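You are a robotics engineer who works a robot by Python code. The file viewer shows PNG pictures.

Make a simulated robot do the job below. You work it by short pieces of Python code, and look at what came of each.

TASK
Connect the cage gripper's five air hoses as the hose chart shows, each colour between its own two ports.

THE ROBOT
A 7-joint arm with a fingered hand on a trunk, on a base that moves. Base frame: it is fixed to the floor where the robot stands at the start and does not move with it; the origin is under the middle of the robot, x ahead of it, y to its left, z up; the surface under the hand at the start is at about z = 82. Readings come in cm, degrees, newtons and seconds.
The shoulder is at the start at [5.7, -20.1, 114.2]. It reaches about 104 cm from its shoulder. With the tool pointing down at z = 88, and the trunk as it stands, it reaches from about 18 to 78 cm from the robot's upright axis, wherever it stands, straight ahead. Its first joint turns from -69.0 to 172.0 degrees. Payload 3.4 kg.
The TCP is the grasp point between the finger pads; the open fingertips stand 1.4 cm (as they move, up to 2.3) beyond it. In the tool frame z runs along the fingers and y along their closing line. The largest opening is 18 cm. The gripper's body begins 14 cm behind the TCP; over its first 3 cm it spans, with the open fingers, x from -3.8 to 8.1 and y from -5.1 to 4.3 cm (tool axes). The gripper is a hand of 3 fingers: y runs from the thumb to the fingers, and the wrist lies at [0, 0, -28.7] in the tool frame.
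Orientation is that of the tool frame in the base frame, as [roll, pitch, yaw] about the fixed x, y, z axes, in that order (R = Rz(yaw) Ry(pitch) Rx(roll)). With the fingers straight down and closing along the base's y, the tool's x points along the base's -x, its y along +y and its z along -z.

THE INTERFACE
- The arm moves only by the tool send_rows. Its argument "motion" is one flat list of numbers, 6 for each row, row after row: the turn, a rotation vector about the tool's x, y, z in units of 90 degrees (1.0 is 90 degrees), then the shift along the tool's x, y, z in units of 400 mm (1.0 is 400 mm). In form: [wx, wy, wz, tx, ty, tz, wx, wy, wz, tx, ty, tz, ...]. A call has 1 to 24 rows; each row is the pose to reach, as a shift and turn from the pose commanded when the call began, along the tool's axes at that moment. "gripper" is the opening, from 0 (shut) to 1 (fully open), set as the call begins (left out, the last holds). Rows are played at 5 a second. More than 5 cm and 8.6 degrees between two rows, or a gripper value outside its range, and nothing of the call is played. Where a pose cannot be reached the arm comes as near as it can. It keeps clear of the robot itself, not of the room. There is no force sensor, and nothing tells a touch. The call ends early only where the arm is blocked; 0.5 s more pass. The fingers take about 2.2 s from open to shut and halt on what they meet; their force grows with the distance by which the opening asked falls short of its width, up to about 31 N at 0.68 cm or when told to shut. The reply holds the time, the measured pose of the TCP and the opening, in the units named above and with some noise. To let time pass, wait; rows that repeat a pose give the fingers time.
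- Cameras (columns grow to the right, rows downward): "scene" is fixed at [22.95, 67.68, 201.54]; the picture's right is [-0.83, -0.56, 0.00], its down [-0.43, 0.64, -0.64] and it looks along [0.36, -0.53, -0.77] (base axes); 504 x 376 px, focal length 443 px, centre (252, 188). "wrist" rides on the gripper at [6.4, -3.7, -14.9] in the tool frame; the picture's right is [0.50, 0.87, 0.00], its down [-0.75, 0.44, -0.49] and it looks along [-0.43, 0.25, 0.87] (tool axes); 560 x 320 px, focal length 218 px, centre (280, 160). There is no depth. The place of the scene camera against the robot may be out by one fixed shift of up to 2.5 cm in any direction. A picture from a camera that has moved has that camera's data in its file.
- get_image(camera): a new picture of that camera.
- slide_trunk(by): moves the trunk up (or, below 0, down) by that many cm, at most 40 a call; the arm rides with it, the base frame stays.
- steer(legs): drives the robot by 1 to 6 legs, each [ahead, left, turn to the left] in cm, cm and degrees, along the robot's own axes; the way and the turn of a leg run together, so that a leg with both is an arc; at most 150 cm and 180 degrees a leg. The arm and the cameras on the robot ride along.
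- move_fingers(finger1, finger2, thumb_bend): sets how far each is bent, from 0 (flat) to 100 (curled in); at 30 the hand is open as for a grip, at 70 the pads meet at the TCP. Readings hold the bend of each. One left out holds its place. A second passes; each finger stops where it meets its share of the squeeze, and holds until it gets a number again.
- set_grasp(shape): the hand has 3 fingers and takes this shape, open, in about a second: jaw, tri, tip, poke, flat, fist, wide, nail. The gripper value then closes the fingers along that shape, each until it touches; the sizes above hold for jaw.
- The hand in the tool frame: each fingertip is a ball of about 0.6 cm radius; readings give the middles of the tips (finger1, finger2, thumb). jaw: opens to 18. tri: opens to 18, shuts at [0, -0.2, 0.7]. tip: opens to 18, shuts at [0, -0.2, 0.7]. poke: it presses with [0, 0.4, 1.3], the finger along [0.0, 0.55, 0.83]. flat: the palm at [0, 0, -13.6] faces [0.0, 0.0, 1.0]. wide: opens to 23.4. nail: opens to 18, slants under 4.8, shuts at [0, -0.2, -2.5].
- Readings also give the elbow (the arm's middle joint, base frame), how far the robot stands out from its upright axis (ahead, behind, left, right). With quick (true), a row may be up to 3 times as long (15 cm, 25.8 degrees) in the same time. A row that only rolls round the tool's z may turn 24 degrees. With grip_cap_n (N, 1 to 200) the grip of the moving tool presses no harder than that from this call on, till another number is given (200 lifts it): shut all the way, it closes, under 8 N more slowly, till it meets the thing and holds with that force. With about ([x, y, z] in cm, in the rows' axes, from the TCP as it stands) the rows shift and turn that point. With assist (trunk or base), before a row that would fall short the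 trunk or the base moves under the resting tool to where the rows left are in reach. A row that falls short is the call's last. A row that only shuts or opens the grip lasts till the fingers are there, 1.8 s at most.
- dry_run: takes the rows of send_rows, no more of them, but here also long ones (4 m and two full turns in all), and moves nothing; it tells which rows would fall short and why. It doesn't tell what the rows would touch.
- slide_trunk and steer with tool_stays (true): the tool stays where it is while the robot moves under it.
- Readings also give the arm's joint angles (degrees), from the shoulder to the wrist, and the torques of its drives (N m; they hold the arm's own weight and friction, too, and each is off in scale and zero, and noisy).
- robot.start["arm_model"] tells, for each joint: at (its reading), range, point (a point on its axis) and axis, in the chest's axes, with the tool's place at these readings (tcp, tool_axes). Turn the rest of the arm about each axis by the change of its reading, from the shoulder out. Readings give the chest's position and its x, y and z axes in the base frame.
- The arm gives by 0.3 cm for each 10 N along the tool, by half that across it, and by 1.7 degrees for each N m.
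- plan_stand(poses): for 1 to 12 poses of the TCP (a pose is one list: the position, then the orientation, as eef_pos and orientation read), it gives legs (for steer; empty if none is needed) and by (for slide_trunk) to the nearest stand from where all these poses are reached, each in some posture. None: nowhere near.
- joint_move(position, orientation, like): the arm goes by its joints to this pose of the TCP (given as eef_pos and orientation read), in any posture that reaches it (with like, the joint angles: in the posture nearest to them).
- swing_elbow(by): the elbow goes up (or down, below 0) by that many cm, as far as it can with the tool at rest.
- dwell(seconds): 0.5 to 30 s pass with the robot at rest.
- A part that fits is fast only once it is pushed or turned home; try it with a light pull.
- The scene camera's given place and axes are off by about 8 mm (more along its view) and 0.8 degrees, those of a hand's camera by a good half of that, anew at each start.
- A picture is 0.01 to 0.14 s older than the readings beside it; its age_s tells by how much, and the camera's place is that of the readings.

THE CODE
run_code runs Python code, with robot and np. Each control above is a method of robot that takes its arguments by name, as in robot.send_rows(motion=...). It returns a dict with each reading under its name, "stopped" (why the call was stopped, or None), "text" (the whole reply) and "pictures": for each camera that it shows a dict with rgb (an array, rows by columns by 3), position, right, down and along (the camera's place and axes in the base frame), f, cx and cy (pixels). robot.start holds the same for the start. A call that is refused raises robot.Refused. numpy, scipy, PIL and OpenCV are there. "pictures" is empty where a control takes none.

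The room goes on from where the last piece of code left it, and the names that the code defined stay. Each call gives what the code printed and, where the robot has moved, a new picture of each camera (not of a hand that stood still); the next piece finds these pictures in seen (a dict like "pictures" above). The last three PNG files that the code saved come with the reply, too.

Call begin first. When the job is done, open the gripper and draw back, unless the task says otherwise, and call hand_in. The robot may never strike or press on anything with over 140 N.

Request:
begin()

```text
The code runs in /workdir/runs/start0.
t: 0.0
eef_pos: [38.79, -35.39, 116.06]
orientation: [-180.0, 0.0, 179.9]
grip_width: 18.01
shape: jaw
bend: [30.0, 30.0, 30.0]
fingertips: [[8.3, 4.8, 0.7], [-8.22, 4.8, 0.71], [0.04, -9.65, 0.78]]
joint angles: [13.3, 130.3, 10.5, 103.4, -47.0, 95.1, 107.1]
joint torques: [8.11, 12.9, 8.02, -6.15, 0.83, 0.01, 0.11]
elbow: [6.02, -48.99, 139.52]
trunk travel left (down, up): [-25.0, 29.2]
robot x, y, heading: [0.07, 0.22, -0.0]
stands out: [48.0, 25.6, 23.9, 58.0]
chest position: [3.94, -0.65, 114.32]
chest axes: [[0.9921, 0.0007, -0.1257], [0.0, 1.0, 0.0052], [0.1257, -0.0052, 0.9921]]
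at 0 s; pictures: scene, wrist
```

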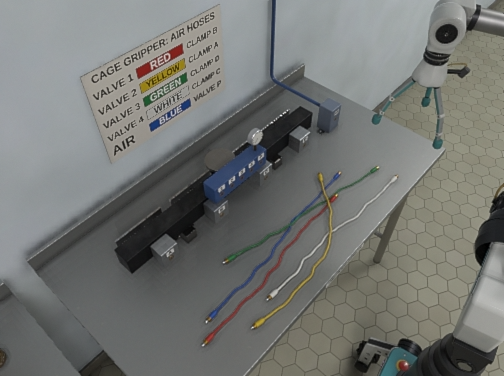

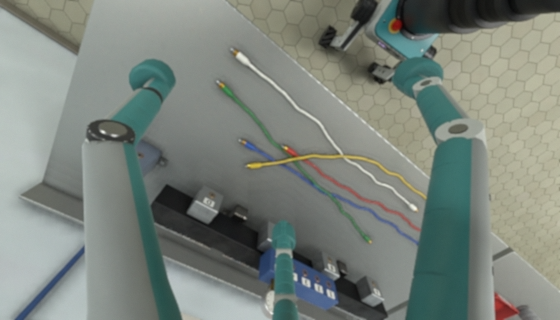

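```python
from PIL import Image
import cv2, json
print(robot.start.keys())
for k,v in robot.start.items():
    if k not in('pictures','text'): print(k,v)
for c,p in robot.start['pictures'].items():
    print(c,{k:v for k,v in p.items() if k!='rgb'})
def save(rgb,name,s=3,box=None):
    im=Image.fromarray(np.asarray(rgb).astype(np.uint8))
    if box: im=im.crop(box)
    im=im.resize((int(im.width*s),int(im.height*s)),Image.BICUBIC)
    im.save(name)
save(robot.start['pictures']['scene']['rgb'],'a.png',3)
save(robot.start['pictures']['wrist']['rgb'],'b.png',3)
```

```text
dict_keys(['stopped', 'text', 't', 'eef_pos', 'orientation', 'grip_width', 'shape', 'bend', 'fingertips', 'joint angles', 'joint torques', 'elbow', 'trunk travel left (down, up)', 'robot x, y, heading', 'stands out', 'chest position', 'chest axes', 'pictures', 'arm_model'])
stopped None
t 0.0
eef_pos [38.79, -35.39, 116.06]
orientation [-180.0, 0.0, 179.9]
grip_width 18.01
shape jaw
bend [30.0, 30.0, 30.0]
fingertips [[8.3, 4.8, 0.7], [-8.22, 4.8, 0.71], [0.04, -9.65, 0.78]]
joint angles [13.3, 130.3, 10.5, 103.4, -47.0, 95.1, 107.1]
joint torques [8.11, 12.9, 8.02, -6.15, 0.83, 0.01, 0.11]
elbow [6.02, -48.99, 139.52]
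trunk travel left (down, up) [-25.0, 29.2]
robot x, y, heading [0.07, 0.22, -0.0]
stands out [48.0, 25.6, 23.9, 58.0]
chest position [3.94, -0.65, 114.32]
chest axes [[0.9921, 0.0007, -0.1257], [0.0, 1.0, 0.0052], [0.1257, -0.0052, 0.9921]]
arm_model {'at': [13.31, 130.31, 10.52, 103.37, -47.02, 95.13, 107.05], 'range': [[-66.0, 170.0], [-23.0, 147.0], [-147.0, 147.0], [2.0, 144.0], [-164.0, 164.0], [-115.0, 115.0], [-172.0, 172.0]], 'point': [[1.74, -12.01, 0.1], [1.74, -19.5, 0.14], [0.0, -28.26, 7.45], [-1.1, -48.33, 25.67], [9.73, -47.3, 30.27], [30.37, -33.9, 34.96], [31.07, -33.96, 29.51]], 'axis': [[-0.0007, -1.0, 0.0052], [-0.9726, -0.0006, -0.2324], [-0.1508, -0.7592, 0.6332], [-0.3514, 0.6399, 0.6835], [0.9339, 0.2917, 0.207], [-0.2885, 0.9564, -0.0463], [0.1271, -0.0096, -0.9918]], 'slides': [False, False, False, False, False, False, False], 'tcp': [34.02, -34.18, 6.48], 'tool_axes': [[-0.9919, 0.0014, -0.1271], [0.0026, 1.0, -0.0094], [0.1271, -0.0096, -0.9918]]}
scene {'position': array([ 22.95,  67.68, 201.54]), 'right': array([-0.8276, -0.5614,  0.    ]), 'down': array([-0.4312,  0.6357, -0.6403]), 'along': array([ 0.3594, -0.5299, -0.7681]), 'f': 442.7, 'cx': 252.0, 'cy': 188.0, 'age_s': 0.082}
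wrist {'position': array([ 32.19, -39.04, 130.96]), 'right': array([-0.4979,  0.8672,  0.0021]), 'down': array([0.7551, 0.4324, 0.4929]), 'along': array([ 0.4266,  0.247 , -0.87  ]), 'f': 217.5, 'cx': 280.0, 'cy': 160.0, 'age_s': 0.041}
at 0 s; pictures: a.png, b.png
```

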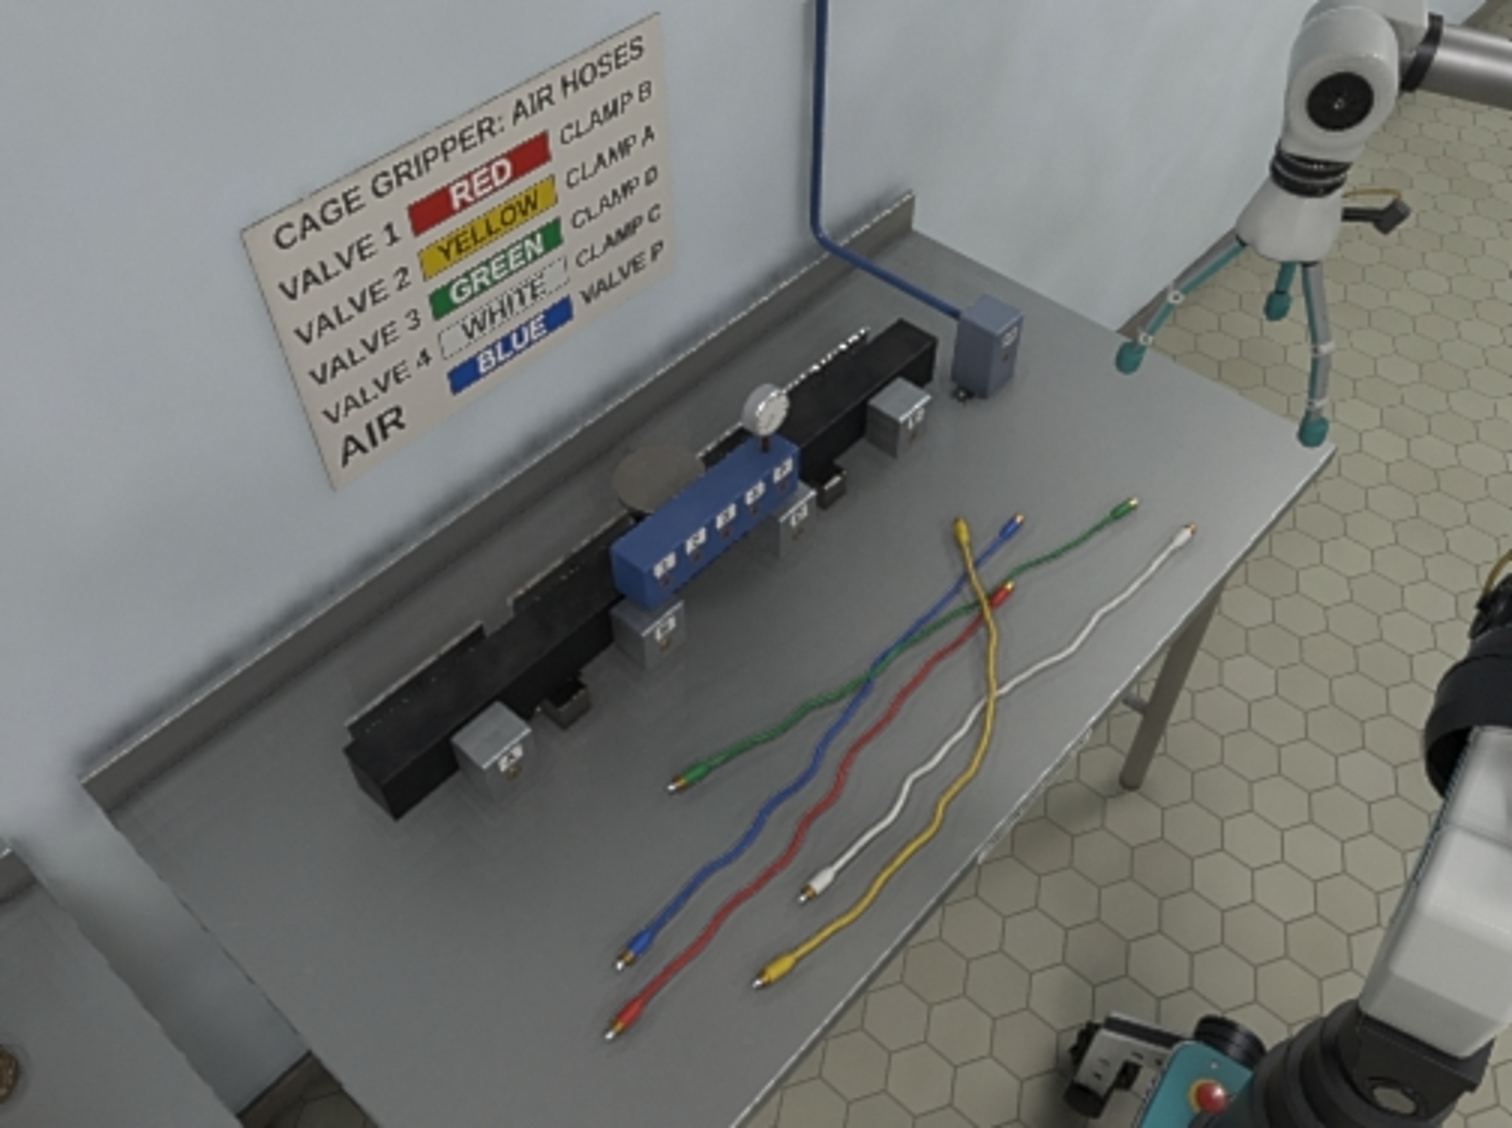

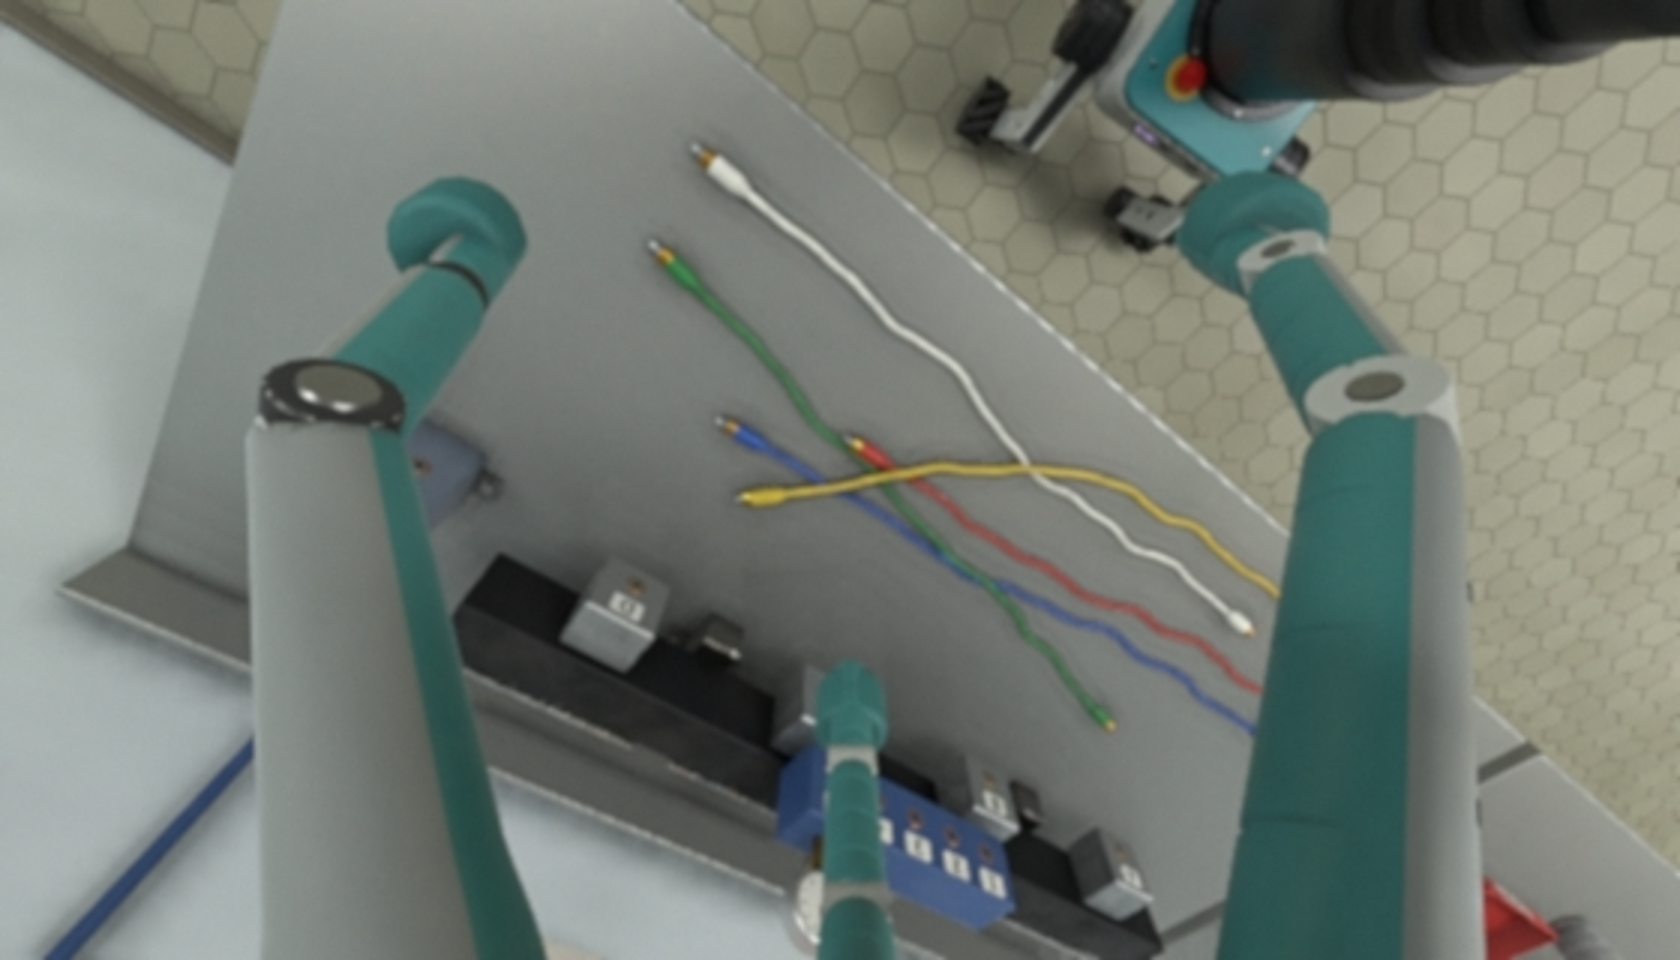

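```python
from scipy.spatial.transform import Rotation as Rot
np.set_printoptions(precision=2,suppress=True,linewidth=160)
def ray(p,u,v):
    d=np.array(p['along'])+np.array(p['right'])*(u-p['cx'])/p['f']+np.array(p['down'])*(v-p['cy'])/p['f']
    return np.array(p['position'],float),d/np.linalg.norm(d)
def onz(p,u,v,z):
    o,d=ray(p,u,v); return o+d*(z-o[2])/d[2]
def proj(p,X):
    X=np.array(X,float)-p['position']
    z=X@p['along']; return np.array([p['cx']+p['f']*(X@p['right'])/z,p['cy']+p['f']*(X@p['down'])/z])
def tri(obs):
    A=np.zeros((3,3));b=np.zeros(3)
    rs=[ray(*o) for o in obs]
    for o,d in rs:
        M=np.eye(3)-np.outer(d,d);A+=M;b+=M@o
    X=np.linalg.solve(A,b)
    return X,[np.linalg.norm(np.cross(X-o,d)) for o,d in rs]
S=robot.start['pictures']['scene'];W=robot.start['pictures']['wrist']
pts={'whiteR':((1192,527),(695,148)),'greenR':((1136,502),(652,245)),'blueR':((1022,517),(718,421)),'yellowR':((958,518),(738,498)),'greenL':((670,789),(1113,728)),'whiteL':((802,898),(1254,633)),
'D':((912,434),(636,585)),'A':((513,773),(1122,850)),'B':((664,643),(988,778)),'v1':((667,581),(986,852)),'v2':((698,556),(951,836)),'v3':((728,533),(914,818)),'air':((1008,355),(422,465))}
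for k,(a,b) in pts.items():
    print(k,*tri([(S,a[0]/3,a[1]/3),(W,b[0]/3,b[1]/3)]))
for k,a in {'redL':(607,1037),'blueL':(617,967),'yelL':(755,985),'redR':(1012,583),'c1':(1335,450),'c2':(912,228),'c3':(105,810),'edge':(740,1120)}.items(): print(k,onz(S,a[0]/3,a[1]/3,82.5))
```

```text
whiteR [ 38.42 -45.8   85.22] [np.float64(0.011061796868548579), np.float64(0.011061796868562693)]
greenR [ 45.38 -46.02  84.96] [np.float64(0.10669683504395015), np.float64(0.10669683504396067)]
blueR [ 55.54 -36.75  84.26] [np.float64(0.28008366955442743), np.float64(0.2800836695544512)]
yellowR [ 61.56 -32.37  84.04] [np.float64(0.5274021902862717), np.float64(0.5274021902862541)]
greenL [68.41 15.66 82.92] [np.float64(0.5147306712563083), np.float64(0.514730671256272)]
whiteL [50.88 18.12 83.13] [np.float64(0.3904726881004416), np.float64(0.3904726881004451)]
D [ 70.84 -36.86  88.68] [np.float64(0.8279344478998828), np.float64(0.8279344478998707)]
A [80.25 25.1  87.59] [np.float64(0.7346765134633636), np.float64(0.7346765134633666)]
B [77.35  4.15 87.75] [np.float64(0.7502299724707598), np.float64(0.7502299724707574)]
v1 [77.86  2.29 95.84] [np.float64(0.7825742376452391), np.float64(0.782574237645227)]
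v2 [77.16 -2.12 96.  ] [np.float64(0.7361054410096044), np.float64(0.7361054410095746)]
v3 [76.48 -6.49 96.01] [np.float64(0.6627584150357642), np.float64(0.6627584150357635)]
air [ 67.26 -54.46  89.88] [np.float64(0.9841762093730552), np.float64(0.9841762093730458)]
redL [58.64 38.94 82.5 ]
blueL [61.93 33.26 82.5 ]
yelL [50.33 27.48 82.5 ]
redR [ 52.62 -28.66  82.5 ]
c1 [ 28.89 -70.74  82.5 ]
c2 [ 95.87 -80.93  82.5 ]
c3 [114.94  49.29  82.5 ]
edge [44.65 38.15 82.5 ]
at 0 s; pictures: none, as the robot has not moved
```

```python
import time
def show(r,keys=('eef_pos','orientation','grip_width','bend','fingertips','stopped')):
    print({k:r.get(k) for k in keys})
ims=[]
for sh in ['jaw','tip','nail']:
    r=robot.set_grasp(shape=sh); print(sh); show(r)
    for g in [0.3,0.15,0.07,0.0]:
        r=robot.send_rows(motion=[0]*6*3,gripper=g); show(r,('grip_width','bend','fingertips'))
        if g in(0.15,0.07):
            ims.append(r['pictures']['wrist']['rgb'] if r['pictures'] else robot.get_image(camera='wrist')['pictures']['wrist']['rgb'])
            if g==0.07:
                sc=robot.get_image(camera='scene')['pictures']['scene']['rgb']
                save(sc,f's_{sh}.png',5,(380,20,504,170))
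print(r['text'])
save(np.vstack([np.hstack(ims[i:i+2]) for i in (0,2,4)]),'a.png',1.5)
```

```text
jaw
{'eef_pos': [38.8, -35.35, 116.02], 'orientation': [179.9, -0.1, 179.9], 'grip_width': 18.01, 'bend': [30.0, 30.0, 30.0], 'fingertips': [[8.3, 4.8, 0.7], [-8.22, 4.8, 0.71], [0.04, -9.65, 0.78]], 'stopped': None}
{'grip_width': 5.47, 'bend': [58.0, 58.0, 58.0], 'fingertips': [[2.9, 1.66, 0.68], [-2.88, 1.7, 0.66], [0.03, -3.36, 0.69]]}
{'grip_width': 2.71, 'bend': [64.0, 64.0, 64.0], 'fingertips': [[1.68, 1.02, 0.72], [-1.7, 1.0, 0.76], [-0.04, -1.98, 0.73]]}
{'grip_width': 1.41, 'bend': [67.0, 67.0, 67.0], 'fingertips': [[1.17, 0.63, 0.71], [-1.07, 0.62, 0.69], [0.03, -1.33, 0.73]]}
{'grip_width': 0.01, 'bend': [70.0, 70.0, 72.0], 'fingertips': [[0.33, 0.33, 0.75], [-0.27, 0.39, 0.75], [0.03, -0.03, 0.4]]}
tip
{'eef_pos': [38.63, -35.38, 116.11], 'orientation': [179.9, -0.1, 179.9], 'grip_width': 17.83, 'bend': [35.0, 35.0, 30.0], 'fingertips': [[7.41, 4.28, 1.23], [-7.37, 4.33, 1.06], [0.04, -9.17, 0.88]], 'stopped': None}
{'grip_width': 5.43, 'bend': [58.0, 58.0, 58.0], 'fingertips': [[2.81, 1.72, 0.68], [-2.88, 1.69, 0.72], [0.06, -3.47, 0.78]]}
{'grip_width': 2.63, 'bend': [64.0, 64.0, 64.0], 'fingertips': [[1.72, 0.99, 0.76], [-1.72, 0.91, 0.67], [-0.06, -2.06, 0.71]]}
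{'grip_width': 1.16, 'bend': [67.0, 67.0, 67.0], 'fingertips': [[1.11, 0.65, 0.76], [-1.11, 0.58, 0.76], [0.06, -1.25, 0.67]]}
{'grip_width': 0.0, 'bend': [70.0, 70.0, 74.0], 'fingertips': [[0.35, 0.38, 0.76], [-0.28, 0.41, 0.76], [0.07, -0.07, 0.39]]}
nail
{'eef_pos': [38.63, -35.38, 116.11], 'orientation': [179.9, -0.1, 179.9], 'grip_width': 17.86, 'bend': [34.0, 34.0, 30.0], 'fingertips': [[7.76, 4.34, 0.96], [-7.69, 4.42, 1.01], [0.01, -9.3, 0.92]], 'stopped': None}
{'grip_width': 5.38, 'bend': [61.0, 61.0, 48.0], 'fingertips': [[2.89, 1.68, -1.69], [-2.96, 1.76, -1.72], [-0.02, -3.35, -1.72]]}
{'grip_width': 2.62, 'bend': [70.0, 70.0, 48.0], 'fingertips': [[1.66, 1.08, -2.46], [-1.73, 0.99, -2.49], [0.02, -1.98, -2.43]]}
{'grip_width': 1.31, 'bend': [72.0, 72.0, 48.0], 'fingertips': [[1.12, 0.64, -2.49], [-1.13, 0.57, -2.51], [0.06, -1.28, -2.4]]}
{'grip_width': 0.01, 'bend': [75.0, 75.0, 51.0], 'fingertips': [[0.38, 0.31, -2.58], [-0.4, 0.32, -2.56], [-0.02, -0.19, -2.73]]}
t: 23.7
eef_pos: [38.63, -35.38, 116.11]
orientation: [179.9, -0.1, 179.9]
grip_width: 0.01
shape: nail
bend: [75.0, 75.0, 51.0]
fingertips: [[0.38, 0.31, -2.58], [-0.4, 0.32, -2.56], [-0.02, -0.19, -2.73]]
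joint angles: [13.5, 130.4, 10.6, 103.4, -46.8, 95.3, 107.1]
joint torques: [8.32, 12.75, 7.85, -6.13, 0.79, 0.05, 0.09]
elbow: [6.06, -49.0, 139.72]
joints allow a turn about the tool's z of: [80.0, -290.0]
trunk travel left (down, up): [-25.0, 29.2]
robot x, y, heading: [0.07, 0.22, -0.0]
stands out: [46.1, 25.6, 23.9, 58.0]
chest position: [3.94, -0.65, 114.32]
chest axes: [[0.9921, 0.0007, -0.1257], [0.0, 1.0, 0.0052], [0.1257, -0.0052, 0.9921]]
at 24 s; pictures: scene, wrist, s_tip.png, s_nail.png, a.png
```

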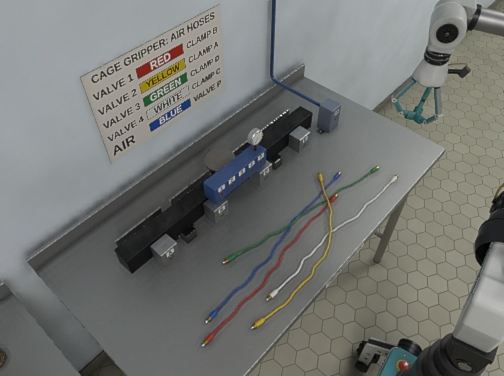

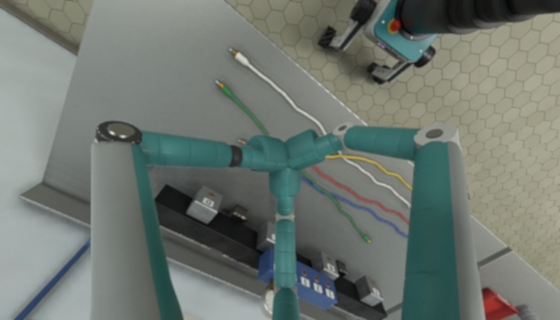

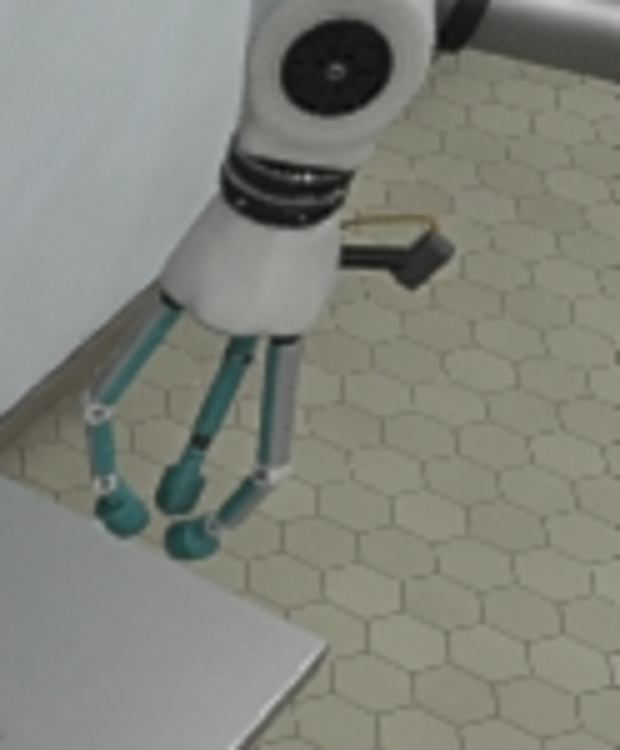

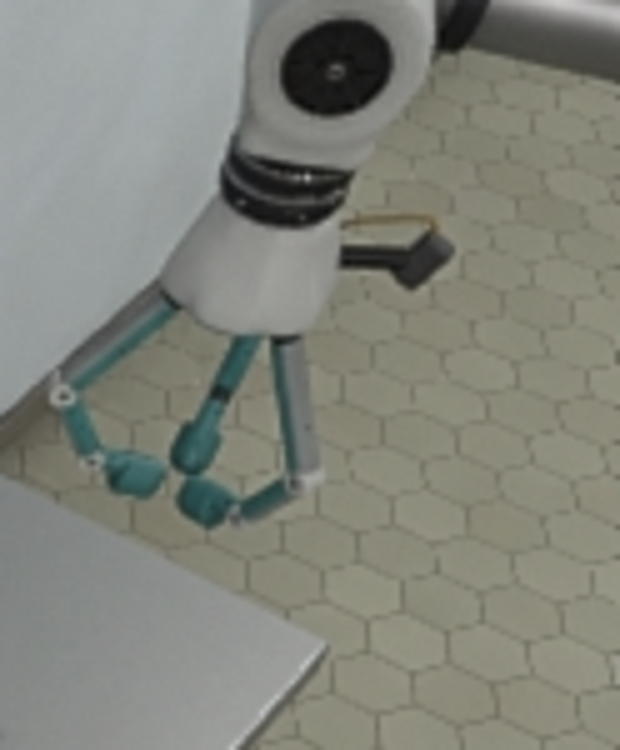

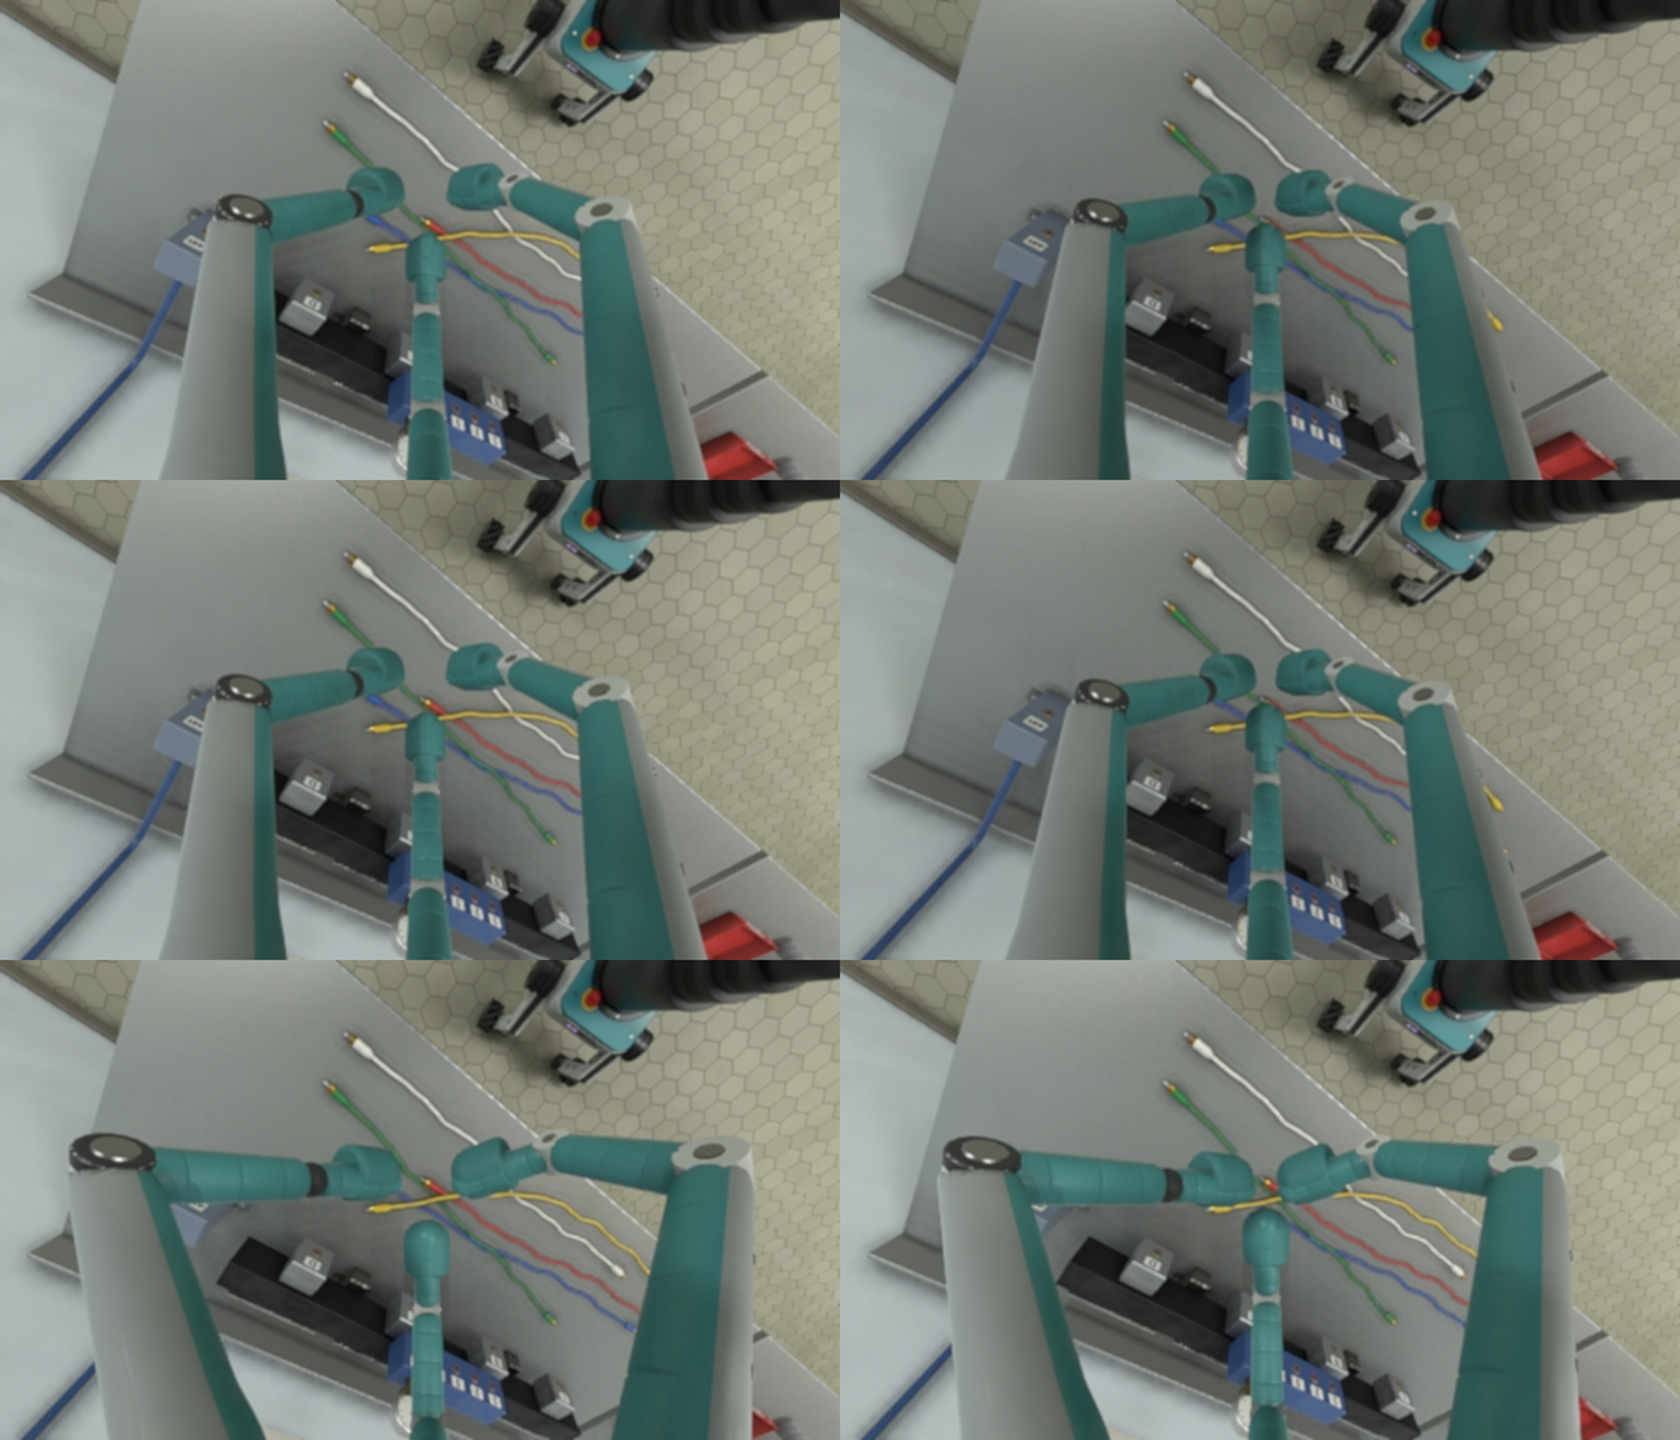

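```python
last=r
def RofO(o): return Rot.from_euler('xyz',o,degrees=True).as_matrix()
def OofR(R): return Rot.from_matrix(R).as_euler('xyz',degrees=True)
def pose(): return np.array(last['eef_pos'],float),RofO(last['orientation'])
def upd(r):
    global last
    if 'eef_pos' in r: last=r
    if r.get('stopped'): print('STOPPED:',r['stopped'])
    return r
Rdown=np.diag([-1.,1,-1])
def Rz(a): return Rot.from_euler('z',a,degrees=True).as_matrix()
def Ry(a): return Rot.from_euler('y',a,degrees=True).as_matrix()
def Rx(a): return Rot.from_euler('x',a,degrees=True).as_matrix()
def Rt(yaw,tilt=0,roll=0):
    # tool -x points along heading yaw; tilt>0: fingers lean forward (wrist back); roll about heading axis
    return Rz(yaw)@Rx(roll)@Ry(-tilt)@Rdown
def rows_for(way,step=3.0,astep=7.0,start=None):
    p0,R0=start if start else pose()
    rows=[];pa,Ra=p0,R0
    for pb,Rb in way:
        pb=np.array(pb,float)
        rv=Rot.from_matrix(Ra.T@Rb).as_rotvec()
        n=max(1,int(np.ceil(max(np.linalg.norm(pb-pa)/step,np.degrees(np.linalg.norm(rv))/astep))))
        for i in range(1,n+1):
            rows.append((pa+(pb-pa)*i/n,Ra@Rot.from_rotvec(rv*i/n).as_matrix()))
        pa,Ra=pb,Rb
    return rows
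def enc(rows,p0,R0):
    m=[]
    for p,R in rows:
        m+=list(np.degrees(Rot.from_matrix(R0.T@R).as_rotvec())/90)+list(R0.T@(p-p0)/40)
    return [float(x) for x in m]
def path(way,step=3.0,astep=7.0,**kw):
    rows=rows_for(way,step,astep)
    p0,R0=pose()
    r=None
    while rows:
        ch,rows=rows[:20],rows[20:]
        r=upd(robot.send_rows(motion=enc(ch,p0,R0),**kw))
        if r.get('stopped'): break
        p0,R0=ch[-1]
        if np.linalg.norm(pose()[0]-p0)>1.0:
            print('off target',pose()[0],p0); break
    return r
def goto(p,R=None,**kw):
    return path([(p,pose()[1] if R is None else R)],**kw)
def dry(way):
    p0,R0=pose()
    rows=rows_for(way,15,30)
    return robot.dry_run(motion=enc(rows[:24],p0,R0))['text']
def st():
    print('pos',last['eef_pos'],'ori',last['orientation'],'w',last['grip_width'],'q',last['joint angles'],'base',last['robot x, y, heading'],'trunk',last['trunk travel left (down, up)'])
views={}
def snap(name=None,cam='wrist'):
    r=robot.get_image(camera=cam); upd(r)
    p=dict(r['pictures'][cam]); p['tp'],p['tR']=pose(); p['tips']=last['fingertips']
    if name: views[name]=p
    return p
r=upd(robot.set_grasp(shape='jaw'))
print(robot.get_image(camera='wrist').keys())
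print(Rt(0,30))
print(dry([([60,-30,105],Rt(-8.6,20))]))
print(dry([([60,-30,105],Rt(-8.6,20)),([70,20,100],Rt(-8.6,30))]))
ps=[list(p)+list(OofR(R)) for p,R in [([77,25,87.5],Rt(-8.6,25)),([64,-54,89],Rt(-8.6,25)),([58,36,84],Rt(100)),([39,-43,84],Rt(-90)),([75,2,96],Rt(-8.6,25))]]
print(robot.plan_stand(poses=[[float(x) for x in p] for p in ps])['text'])
```

```text
dict_keys(['stopped', 'text', 'taken', 'pictures'])
[[-0.87  0.    0.5 ]
 [ 0.    1.    0.  ]
 [-0.5   0.   -0.87]]
every row is in reach
fingertips at the last pose, as now bent (base frame): [[53.3, -24.0, 101.4], [68.6, -26.3, 107.2], [58.9, -39.1, 104.3]]
would fall short: row 4, 5, 6 (row 4: joint 2 at its end (1 is at the shoulder); short by 3.4 cm and 1.0 degrees; another posture of the arm reaches the last pose; with assist the robot looks for a place from which the rows are in reach)
fingertips at the last pose, as now bent (base frame): [[64.0, 25.8, 95.1], [78.1, 23.7, 103.5], [69.0, 10.8, 99.3]]
legs: [[15.0, 7.5, 0.0]]
by: 0.0
at 25 s; pictures: scene, wrist
```

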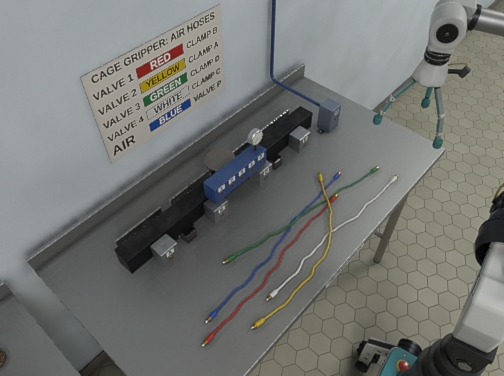

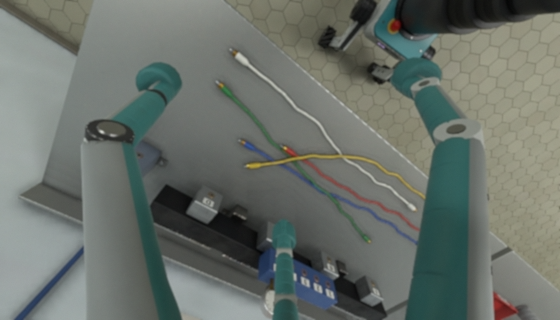

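```python
def snap(name=None,cam='wrist',n=1):
    ps=[robot.get_image(camera=cam)['pictures'][cam] for i in range(n)]
    p=dict(ps[-1]); p['rgb']=np.mean([q['rgb'].astype(float) for q in ps],0)
    p['tp'],p['tR']=pose(); p['tips']=last['fingertips']
    if name: views[name]=p
    return p
r=goto([56,-38,98],Rt(-8.6,20),gripper=0.6); st()
p=snap('d1',n=3); save(p['rgb'],'a.png',3)
print({k:v for k,v in p.items() if k!='rgb'})
print(p['tR'].T@(p['position']-p['tp']),p['tR'].T@p['right'],p['tR'].T@p['down'],p['tR'].T@p['along'])
```

```text
pos [55.89, -37.97, 98.14] ori [-179.9, 19.9, 171.4] w 10.93 q [-8.5, 127.7, 8.4, 106.4, -68.5, 54.4, 123.0] base [0.07, 0.22, -0.0] trunk [-25.0, 29.2]
{'position': array([ 44.46, -39.72, 109.88]), 'right': array([-0.34,  0.93, -0.17]), 'down': array([0.6 , 0.35, 0.72]), 'along': array([ 0.72,  0.14, -0.67]), 'f': 217.5, 'cx': 280.0, 'cy': 160.0, 'age_s': 0.025, 'tp': array([ 55.89, -37.97,  98.14]), 'tR': array([[-0.93,  0.15,  0.34],
       [ 0.14,  0.99, -0.05],
       [-0.34, -0.  , -0.94]]), 'tips': [[5.17, 3.07, 0.83], [-5.17, 3.05, 0.75], [-0.01, -6.16, 0.88]]}
[  6.38  -3.47 -14.79] [0.5  0.87 0.  ] [-0.75  0.44 -0.49] [-0.43  0.25  0.87]
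at 27 s; pictures: scene, wrist, a.png
```

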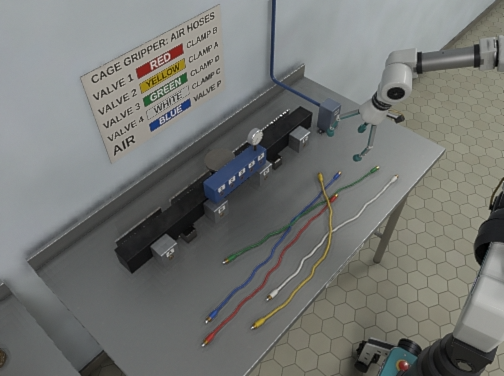

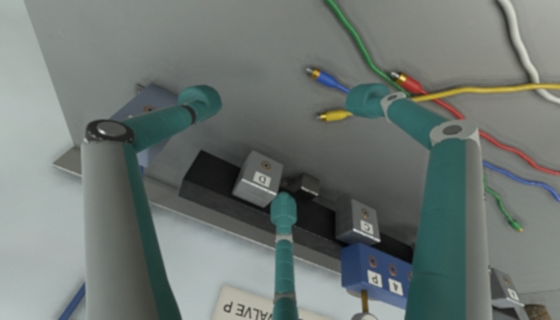

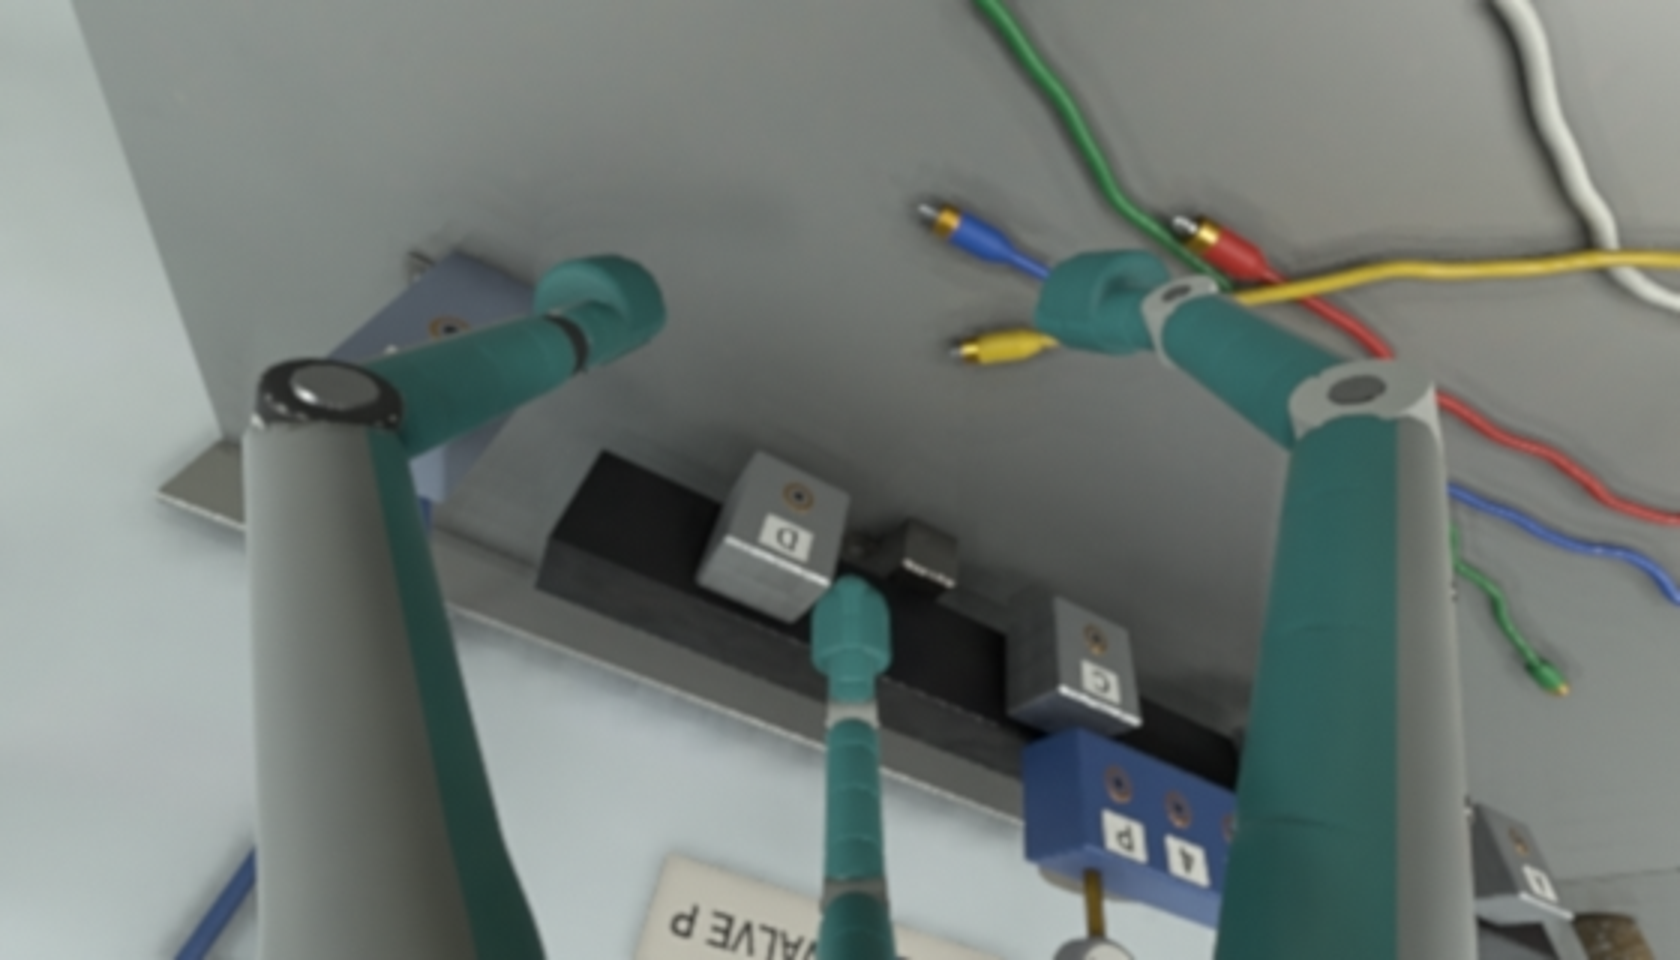

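```python
np.set_printoptions(precision=3,suppress=True,linewidth=160)
for i in range(5):
    r=upd(robot.dwell(seconds=0.5)); p=snap()
    print(r['eef_pos'],r['orientation'],p['position'],p['along'],p['right'],r['joint angles'])
for i in range(4):
    r=upd(robot.send_rows(motion=[0]*6)); p=r['pictures'].get('wrist') or snap()
    print(r['eef_pos'],r['orientation'],p['position'],p['along'],p['right'],r['joint angles'],list(r['pictures']))
```

```text
[55.91, -37.96, 98.18] [179.9, 20.1, 171.4] [ 44.44 -39.77 109.88] [ 0.729  0.14  -0.67 ] [-0.334  0.927 -0.17 ] [-8.3, 127.5, 8.3, 106.5, -68.5, 54.3, 123.0]
[55.92, -38.0, 98.15] [179.9, 20.1, 171.4] [ 44.45 -39.81 109.85] [ 0.729  0.14  -0.67 ] [-0.334  0.927 -0.17 ] [-8.4, 127.4, 8.3, 106.4, -68.5, 54.3, 123.0]
[55.92, -38.0, 98.15] [179.9, 20.0, 171.3] [ 44.45 -39.81 109.85] [ 0.729  0.14  -0.67 ] [-0.334  0.927 -0.17 ] [-8.4, 127.4, 8.3, 106.4, -68.5, 54.3, 123.0]
[55.92, -38.0, 98.15] [179.9, 20.0, 171.3] [ 44.45 -39.81 109.85] [ 0.729  0.14  -0.67 ] [-0.334  0.927 -0.17 ] [-8.4, 127.4, 8.3, 106.4, -68.5, 54.3, 123.0]
[55.92, -38.0, 98.15] [179.9, 20.0, 171.3] [ 44.45 -39.81 109.85] [ 0.729  0.14  -0.67 ] [-0.334  0.927 -0.17 ] [-8.4, 127.4, 8.3, 106.4, -68.5, 54.3, 123.0]
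[55.92, -37.99, 98.15] [179.9, 20.0, 171.3] [ 44.45 -39.81 109.85] [ 0.729  0.14  -0.67 ] [-0.334  0.927 -0.17 ] [-8.4, 127.4, 8.3, 106.4, -68.5, 54.3, 123.0] []
[55.92, -38.0, 98.15] [179.9, 20.0, 171.3] [ 44.45 -39.81 109.85] [ 0.729  0.14  -0.67 ] [-0.334  0.927 -0.17 ] [-8.4, 127.4, 8.3, 106.4, -68.5, 54.3, 123.0] []
[55.92, -38.0, 98.15] [179.9, 20.0, 171.3] [ 44.45 -39.81 109.85] [ 0.729  0.14  -0.67 ] [-0.334  0.927 -0.17 ] [-8.4, 127.4, 8.3, 106.4, -68.5, 54.3, 123.0] []
[55.92, -37.99, 98.15] [179.9, 20.0, 171.3] [ 44.45 -39.81 109.85] [ 0.729  0.14  -0.67 ] [-0.334  0.927 -0.17 ] [-8.4, 127.4, 8.3, 106.4, -68.5, 54.3, 123.0] []
at 31 s; pictures: scene, wrist
```

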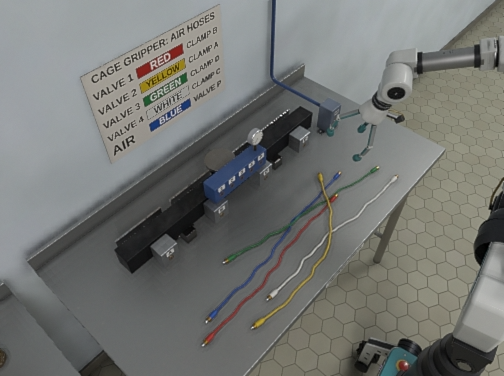

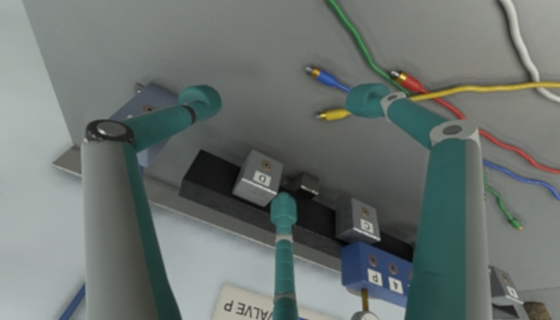

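```python
r=goto([45,-32,110],Rt(-8.6,20)); st()
r=upd(robot.steer(legs=[[12,10,0]])); print(r['text'])
```

```text
pos [45.01, -31.73, 109.9] ori [179.9, 20.1, 171.4] w 10.94 q [15.1, 129.4, 8.5, 118.8, -60.3, 69.2, 128.7] base [0.05, 0.22, -0.0] trunk [-25.0, 29.2]
t: 34.9
eef_pos: [56.87, -23.39, 109.53]
orientation: [179.4, 20.1, 171.0]
grip_width: 10.94
shape: jaw
bend: [46.0, 46.0, 46.0]
fingertips: [[5.17, 3.07, 0.83], [-5.17, 3.05, 0.75], [-0.01, -6.16, 0.88]]
joint angles: [15.5, 129.0, 8.1, 118.7, -60.5, 69.4, 128.3]
joint torques: [7.78, 13.49, 8.29, -5.3, 0.7, -0.26, 0.07]
elbow: [17.19, -40.2, 138.88]
trunk travel left (down, up): [-25.1, 29.2]
robot x, y, heading: [11.88, 9.93, -0.0]
stands out: [51.9, 26.8, 25.1, 60.1]
chest position: [15.76, 8.2, 114.43]
chest axes: [[0.9922, 0.0006, -0.1248], [0.001, 0.9999, 0.0126], [0.1248, -0.0127, 0.9921]]
at 35 s; pictures: scene, wrist
```

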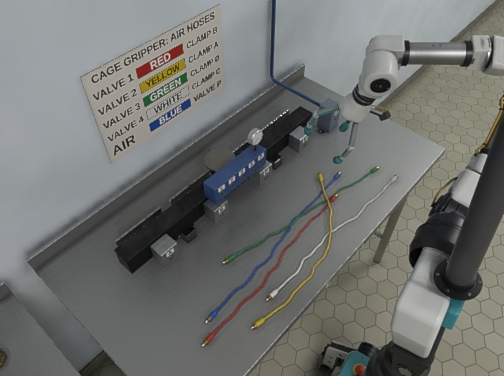

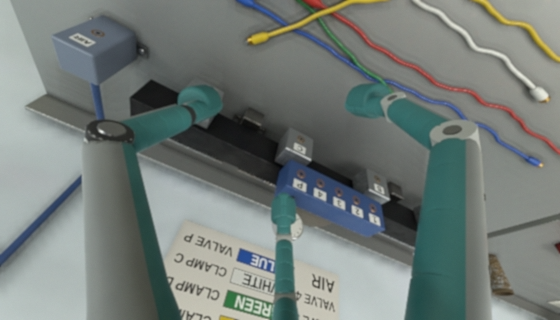

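```python
PSI=-8.6
def e1(): return Rz(PSI)[:,0]
def e2(): return Rz(PSI)[:,1]
ez=np.array([0,0,1.])
P0={'A':[80.25,25.1,87.0],'B':[77.35,4.15,87.],'C':[74.1,-16,87],'D':[70.84,-36.86,87],'1':[77.86,2.29,95.3],'2':[77.16,-2.12,95.3],'3':[76.48,-6.49,95.3],'4':[75.8,-10.8,95.3],'P':[75.1,-15.2,95.3],'AIR':[67.26,-54.46,88.5]}
P0={k:np.array(v,float) for k,v in P0.items()}
plan=[('air1',P0['AIR']-9*e1()+3*ez,Rt(PSI,35)),
('air2',P0['AIR']-9*e1()+4*ez+6*e2(),Rt(PSI-35,30)),
('d2',P0['D']-8*e1()+3*ez,Rt(PSI,40)),
('d3',P0['D']-8*e1()+4*ez-2*e2(),Rt(PSI+25,25)),
('c1',P0['C']-9*e1()+4*ez,Rt(PSI,45)),
('c2',P0['C']-10*e1()+8*ez+4*e2(),Rt(PSI-30,40)),
('b1',P0['B']-9*e1()+4*ez,Rt(PSI,45)),
('b2',P0['B']-10*e1()+9*ez-6*e2(),Rt(PSI+20,45)),
('a1',P0['A']-9*e1()+4*ez,Rt(PSI,35)),
('a2',P0['A']-9*e1()+5*ez-4*e2(),Rt(PSI+30,30))]
for n,p,R in plan: print(n,p,dry([(p,R)]).split('\n')[0])
```

```text
air1 [ 58.361 -53.114  91.5  ] every row is in reach
air2 [ 59.258 -47.182  92.5  ] every row is in reach
d2 [ 62.93  -35.664  90.   ] every row is in reach
d3 [ 62.631 -37.641  91.   ] every row is in reach
c1 [ 65.201 -14.654  91.   ] would fall short: row 2 (row 2: joint 1, 7 at its end (1 is at the shoulder); short by 1.2 cm and 1.0 degrees; another posture of the arm reaches the last pose; with assist the robot looks for a place from which the rows are in reach)
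c2 [ 64.811 -10.55   95.   ] would fall short: row 2 (row 2: joint 2, 7 at its end (1 is at the shoulder); short by 10.2 cm and 18.0 degrees; another posture of the arm reaches the last pose; with assist the robot looks for a place from which the rows are in reach)
b1 [68.451  5.496 91.   ] would fall short: row 2, 3 (row 2: joint 1, 7 at its end (1 is at the shoulder); short by 4.0 cm and 3.0 degrees; another posture of the arm reaches the last pose; with assist the robot looks for a place from which the rows are in reach)
b2 [66.565 -0.287 96.   ] every row is in reach
a1 [71.351 26.446 91.   ] would fall short: row 2, 3, 4 (row 2: joint 2, 7 at its end (1 is at the shoulder); short by 3.4 cm and 1.0 degrees; another posture of the arm reaches the last pose; with assist the robot looks for a place from which the rows are in reach)
a2 [70.753 22.491 92.   ] would fall short: row 3, 4 (row 3: joint 1, 2 at its end (1 is at the shoulder); short by 2.8 cm and 2.0 degrees; another posture of the arm reaches the last pose; with assist the robot looks for a place from which the rows are in reach)
at 35 s; pictures: scene, wrist
```

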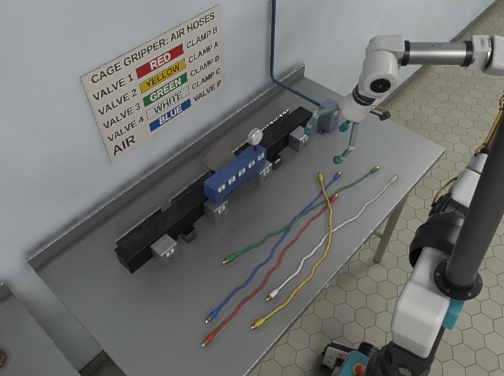

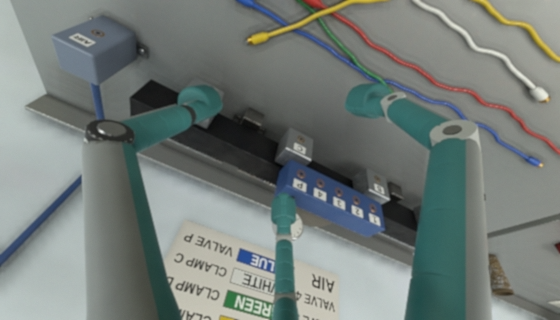

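```python
AM=robot.start['arm_model']
AT=np.array(AM['at']);RNG=np.array(AM['range']);PT=np.array(AM['point']);AX=np.array(AM['axis']);AX/=np.linalg.norm(AX,axis=1)[:,None]
TCP0=np.array(AM['tcp']);TR0=np.array(AM['tool_axes']).T
u,_,vt=np.linalg.svd(TR0);TR0=u@vt
def chest(r=None):
    r=r or last
    C=np.array(r['chest axes']).T;u,_,vt=np.linalg.svd(C)
    return np.array(r['chest position']),u@vt
def fk(q,ch=None,full=False):
    cp,cR=ch or chest()
    R=cR.copy();t=cp.copy();pts=[];axs=[]
    for i in range(7):
        pts.append(R@PT[i]+t);axs.append(R@AX[i])
        Ri=Rot.from_rotvec(AX[i]*np.radians(q[i]-AT[i])).as_matrix()
        t=t+R@(PT[i]-Ri@PT[i]);R=R@Ri
    if full: return R@TCP0+t,R@TR0,np.array(pts),np.array(axs)
    return R@TCP0+t,R@TR0
p,R,pts,axs=fk(last['joint angles'],full=True);print(p,OofR(R),last['eef_pos'],last['orientation'],pts)
def ik(p,R,q0,ch=None,it=80,center=0.3):
    q=np.array(q0,float);mid=RNG.mean(1);half=(RNG[:,1]-RNG[:,0])/2
    for k in range(it):
        pp,RR,pts,axs=fk(q,ch,True)
        e=np.r_[(p-pp)/30,Rot.from_matrix(R@RR.T).as_rotvec()]
        J=np.vstack([np.cross(axs,pp-pts).T/30,axs.T])
        Ji=J.T@np.linalg.inv(J@J.T+1e-3*np.eye(6))
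        dq=Ji@e
        if k<it-10:
            x=(q-mid)/half
            dq+=(np.eye(7)-np.linalg.pinv(J)@J)@(-center*x**5)
        n=np.abs(dq).max()
        if n>0.3:dq*=0.3/n
        q=np.clip(q+np.degrees(dq),RNG[:,0],RNG[:,1])
    pp,RR=fk(q,ch)
    return q,np.linalg.norm(p-pp)+np.linalg.norm(Rot.from_matrix(R@RR.T).as_rotvec())*30
def margin(q): return np.minimum(q-RNG[:,0],RNG[:,1]-q).min()
rng=np.random.default_rng(0)
def iks(p,R,ch=None,n=14):
    out=[]
    for i in range(n):
        q,e=ik(np.array(p,float),R,rng.uniform(RNG[:,0],RNG[:,1]),ch,it=70)
        if e<0.1 and not any(np.abs(q-o).max()<25 for o in out): out.append(q)
    return sorted(out,key=lambda q:-margin(q))
np.set_printoptions(precision=1,suppress=True,linewidth=160)
for nm,p,R in [('B',P0['B']-3*e1(),Rt(PSI,30)),('A',P0['A']-3*e1(),Rt(PSI,30)),('D',P0['D']-3*e1(),Rt(PSI,30)),('pickL',[55,27,83],Rt(80)),('pickR',[50,-35,83],Rt(-100))]:
    print(nm)
    for q in iks(p,R): print('  ',q,round(margin(q)),fk(q,None,True)[2][3])
```

```text
[ 56.629 -22.795 109.854] [179.685  20.247 171.148] [56.87, -23.39, 109.53] [179.4, 20.1, 171.0] [[ 17.487  -3.809 114.16 ]
 [ 17.484 -11.299 114.106]
 [ 16.408 -20.318 121.226]
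 [ 16.983 -41.101 138.654]
 [ 28.319 -38.051 139.954]
 [ 46.784 -21.419 136.792]
 [ 48.671 -21.688 131.638]]
B
   [  83.8   29.7  -72.1  104.6 -128.5   97.5  164.9] 7 [ 51.7 -27.7 106.9]
A
   [  99.3    0.1 -100.8   93.5   62.3  -86.6   15.2] 23 [ 56.   -8.3 115. ]
   [  94.2   -1.2  -84.8   73.4 -124.    90.4  171.5] 0 [ 55.9  -7.4 112.5]
D
   [  -7.3   99.5    7.1  109.  -101.3   54.6  125.7] 35 [ 22.2 -49.2 119.5]
   [  60.9   88.4  -53.5  109.3 -106.7   64.9  122.5] 35 [ 21.5 -49.7 113.2]
   [ 75.5  90.4 -77.  129.6  59.9 -64.6 -35. ] 14 [ 20.4 -49.8 113.4]
   [114.5 -22.2 116.1 129.5 121.2  70.6 -17.3] 1 [ 52.9   0.5 123.9]
pickL
   [102.1   1.9 -98.2 109.6  92.2 -81.1 -62.9] 25 [ 55.9  -9.5 117.1]
   [ 102.8    0.  -100.6   86.9  -83.6   80.2   95.7] 23 [ 55.8  -8.2 117.4]
pickR
   [  83.4   94.5  -80.6  113.7  -91.1   85.9 -150.8] 21 [ 17.7 -49.9 114.3]
   [ -26.6   81.6   35.7  113.8  -96.1   94.6 -151.3] 20 [ 17.5 -49.6 109.2]
   [128.1 -14.6 120.7 135.7  82.   53.8  79.7] 8 [ 50.8  -4.5 132.3]
   [-27.9  78.7  35.9 135.7  83.5 -97.2  48.6] 8 [ 16.3 -49.3 107.6]
   [ 15.2 110.1 -23.8 135.7  93.5 -65.7  49.3] 8 [ 18.7 -48.  126.1]
   [ 73.5  96.7 -72.3 135.7  87.5 -84.4  49.5] 8 [ 16.5 -49.9 115.3]
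at 35 s; pictures: none, as the robot has not moved
```

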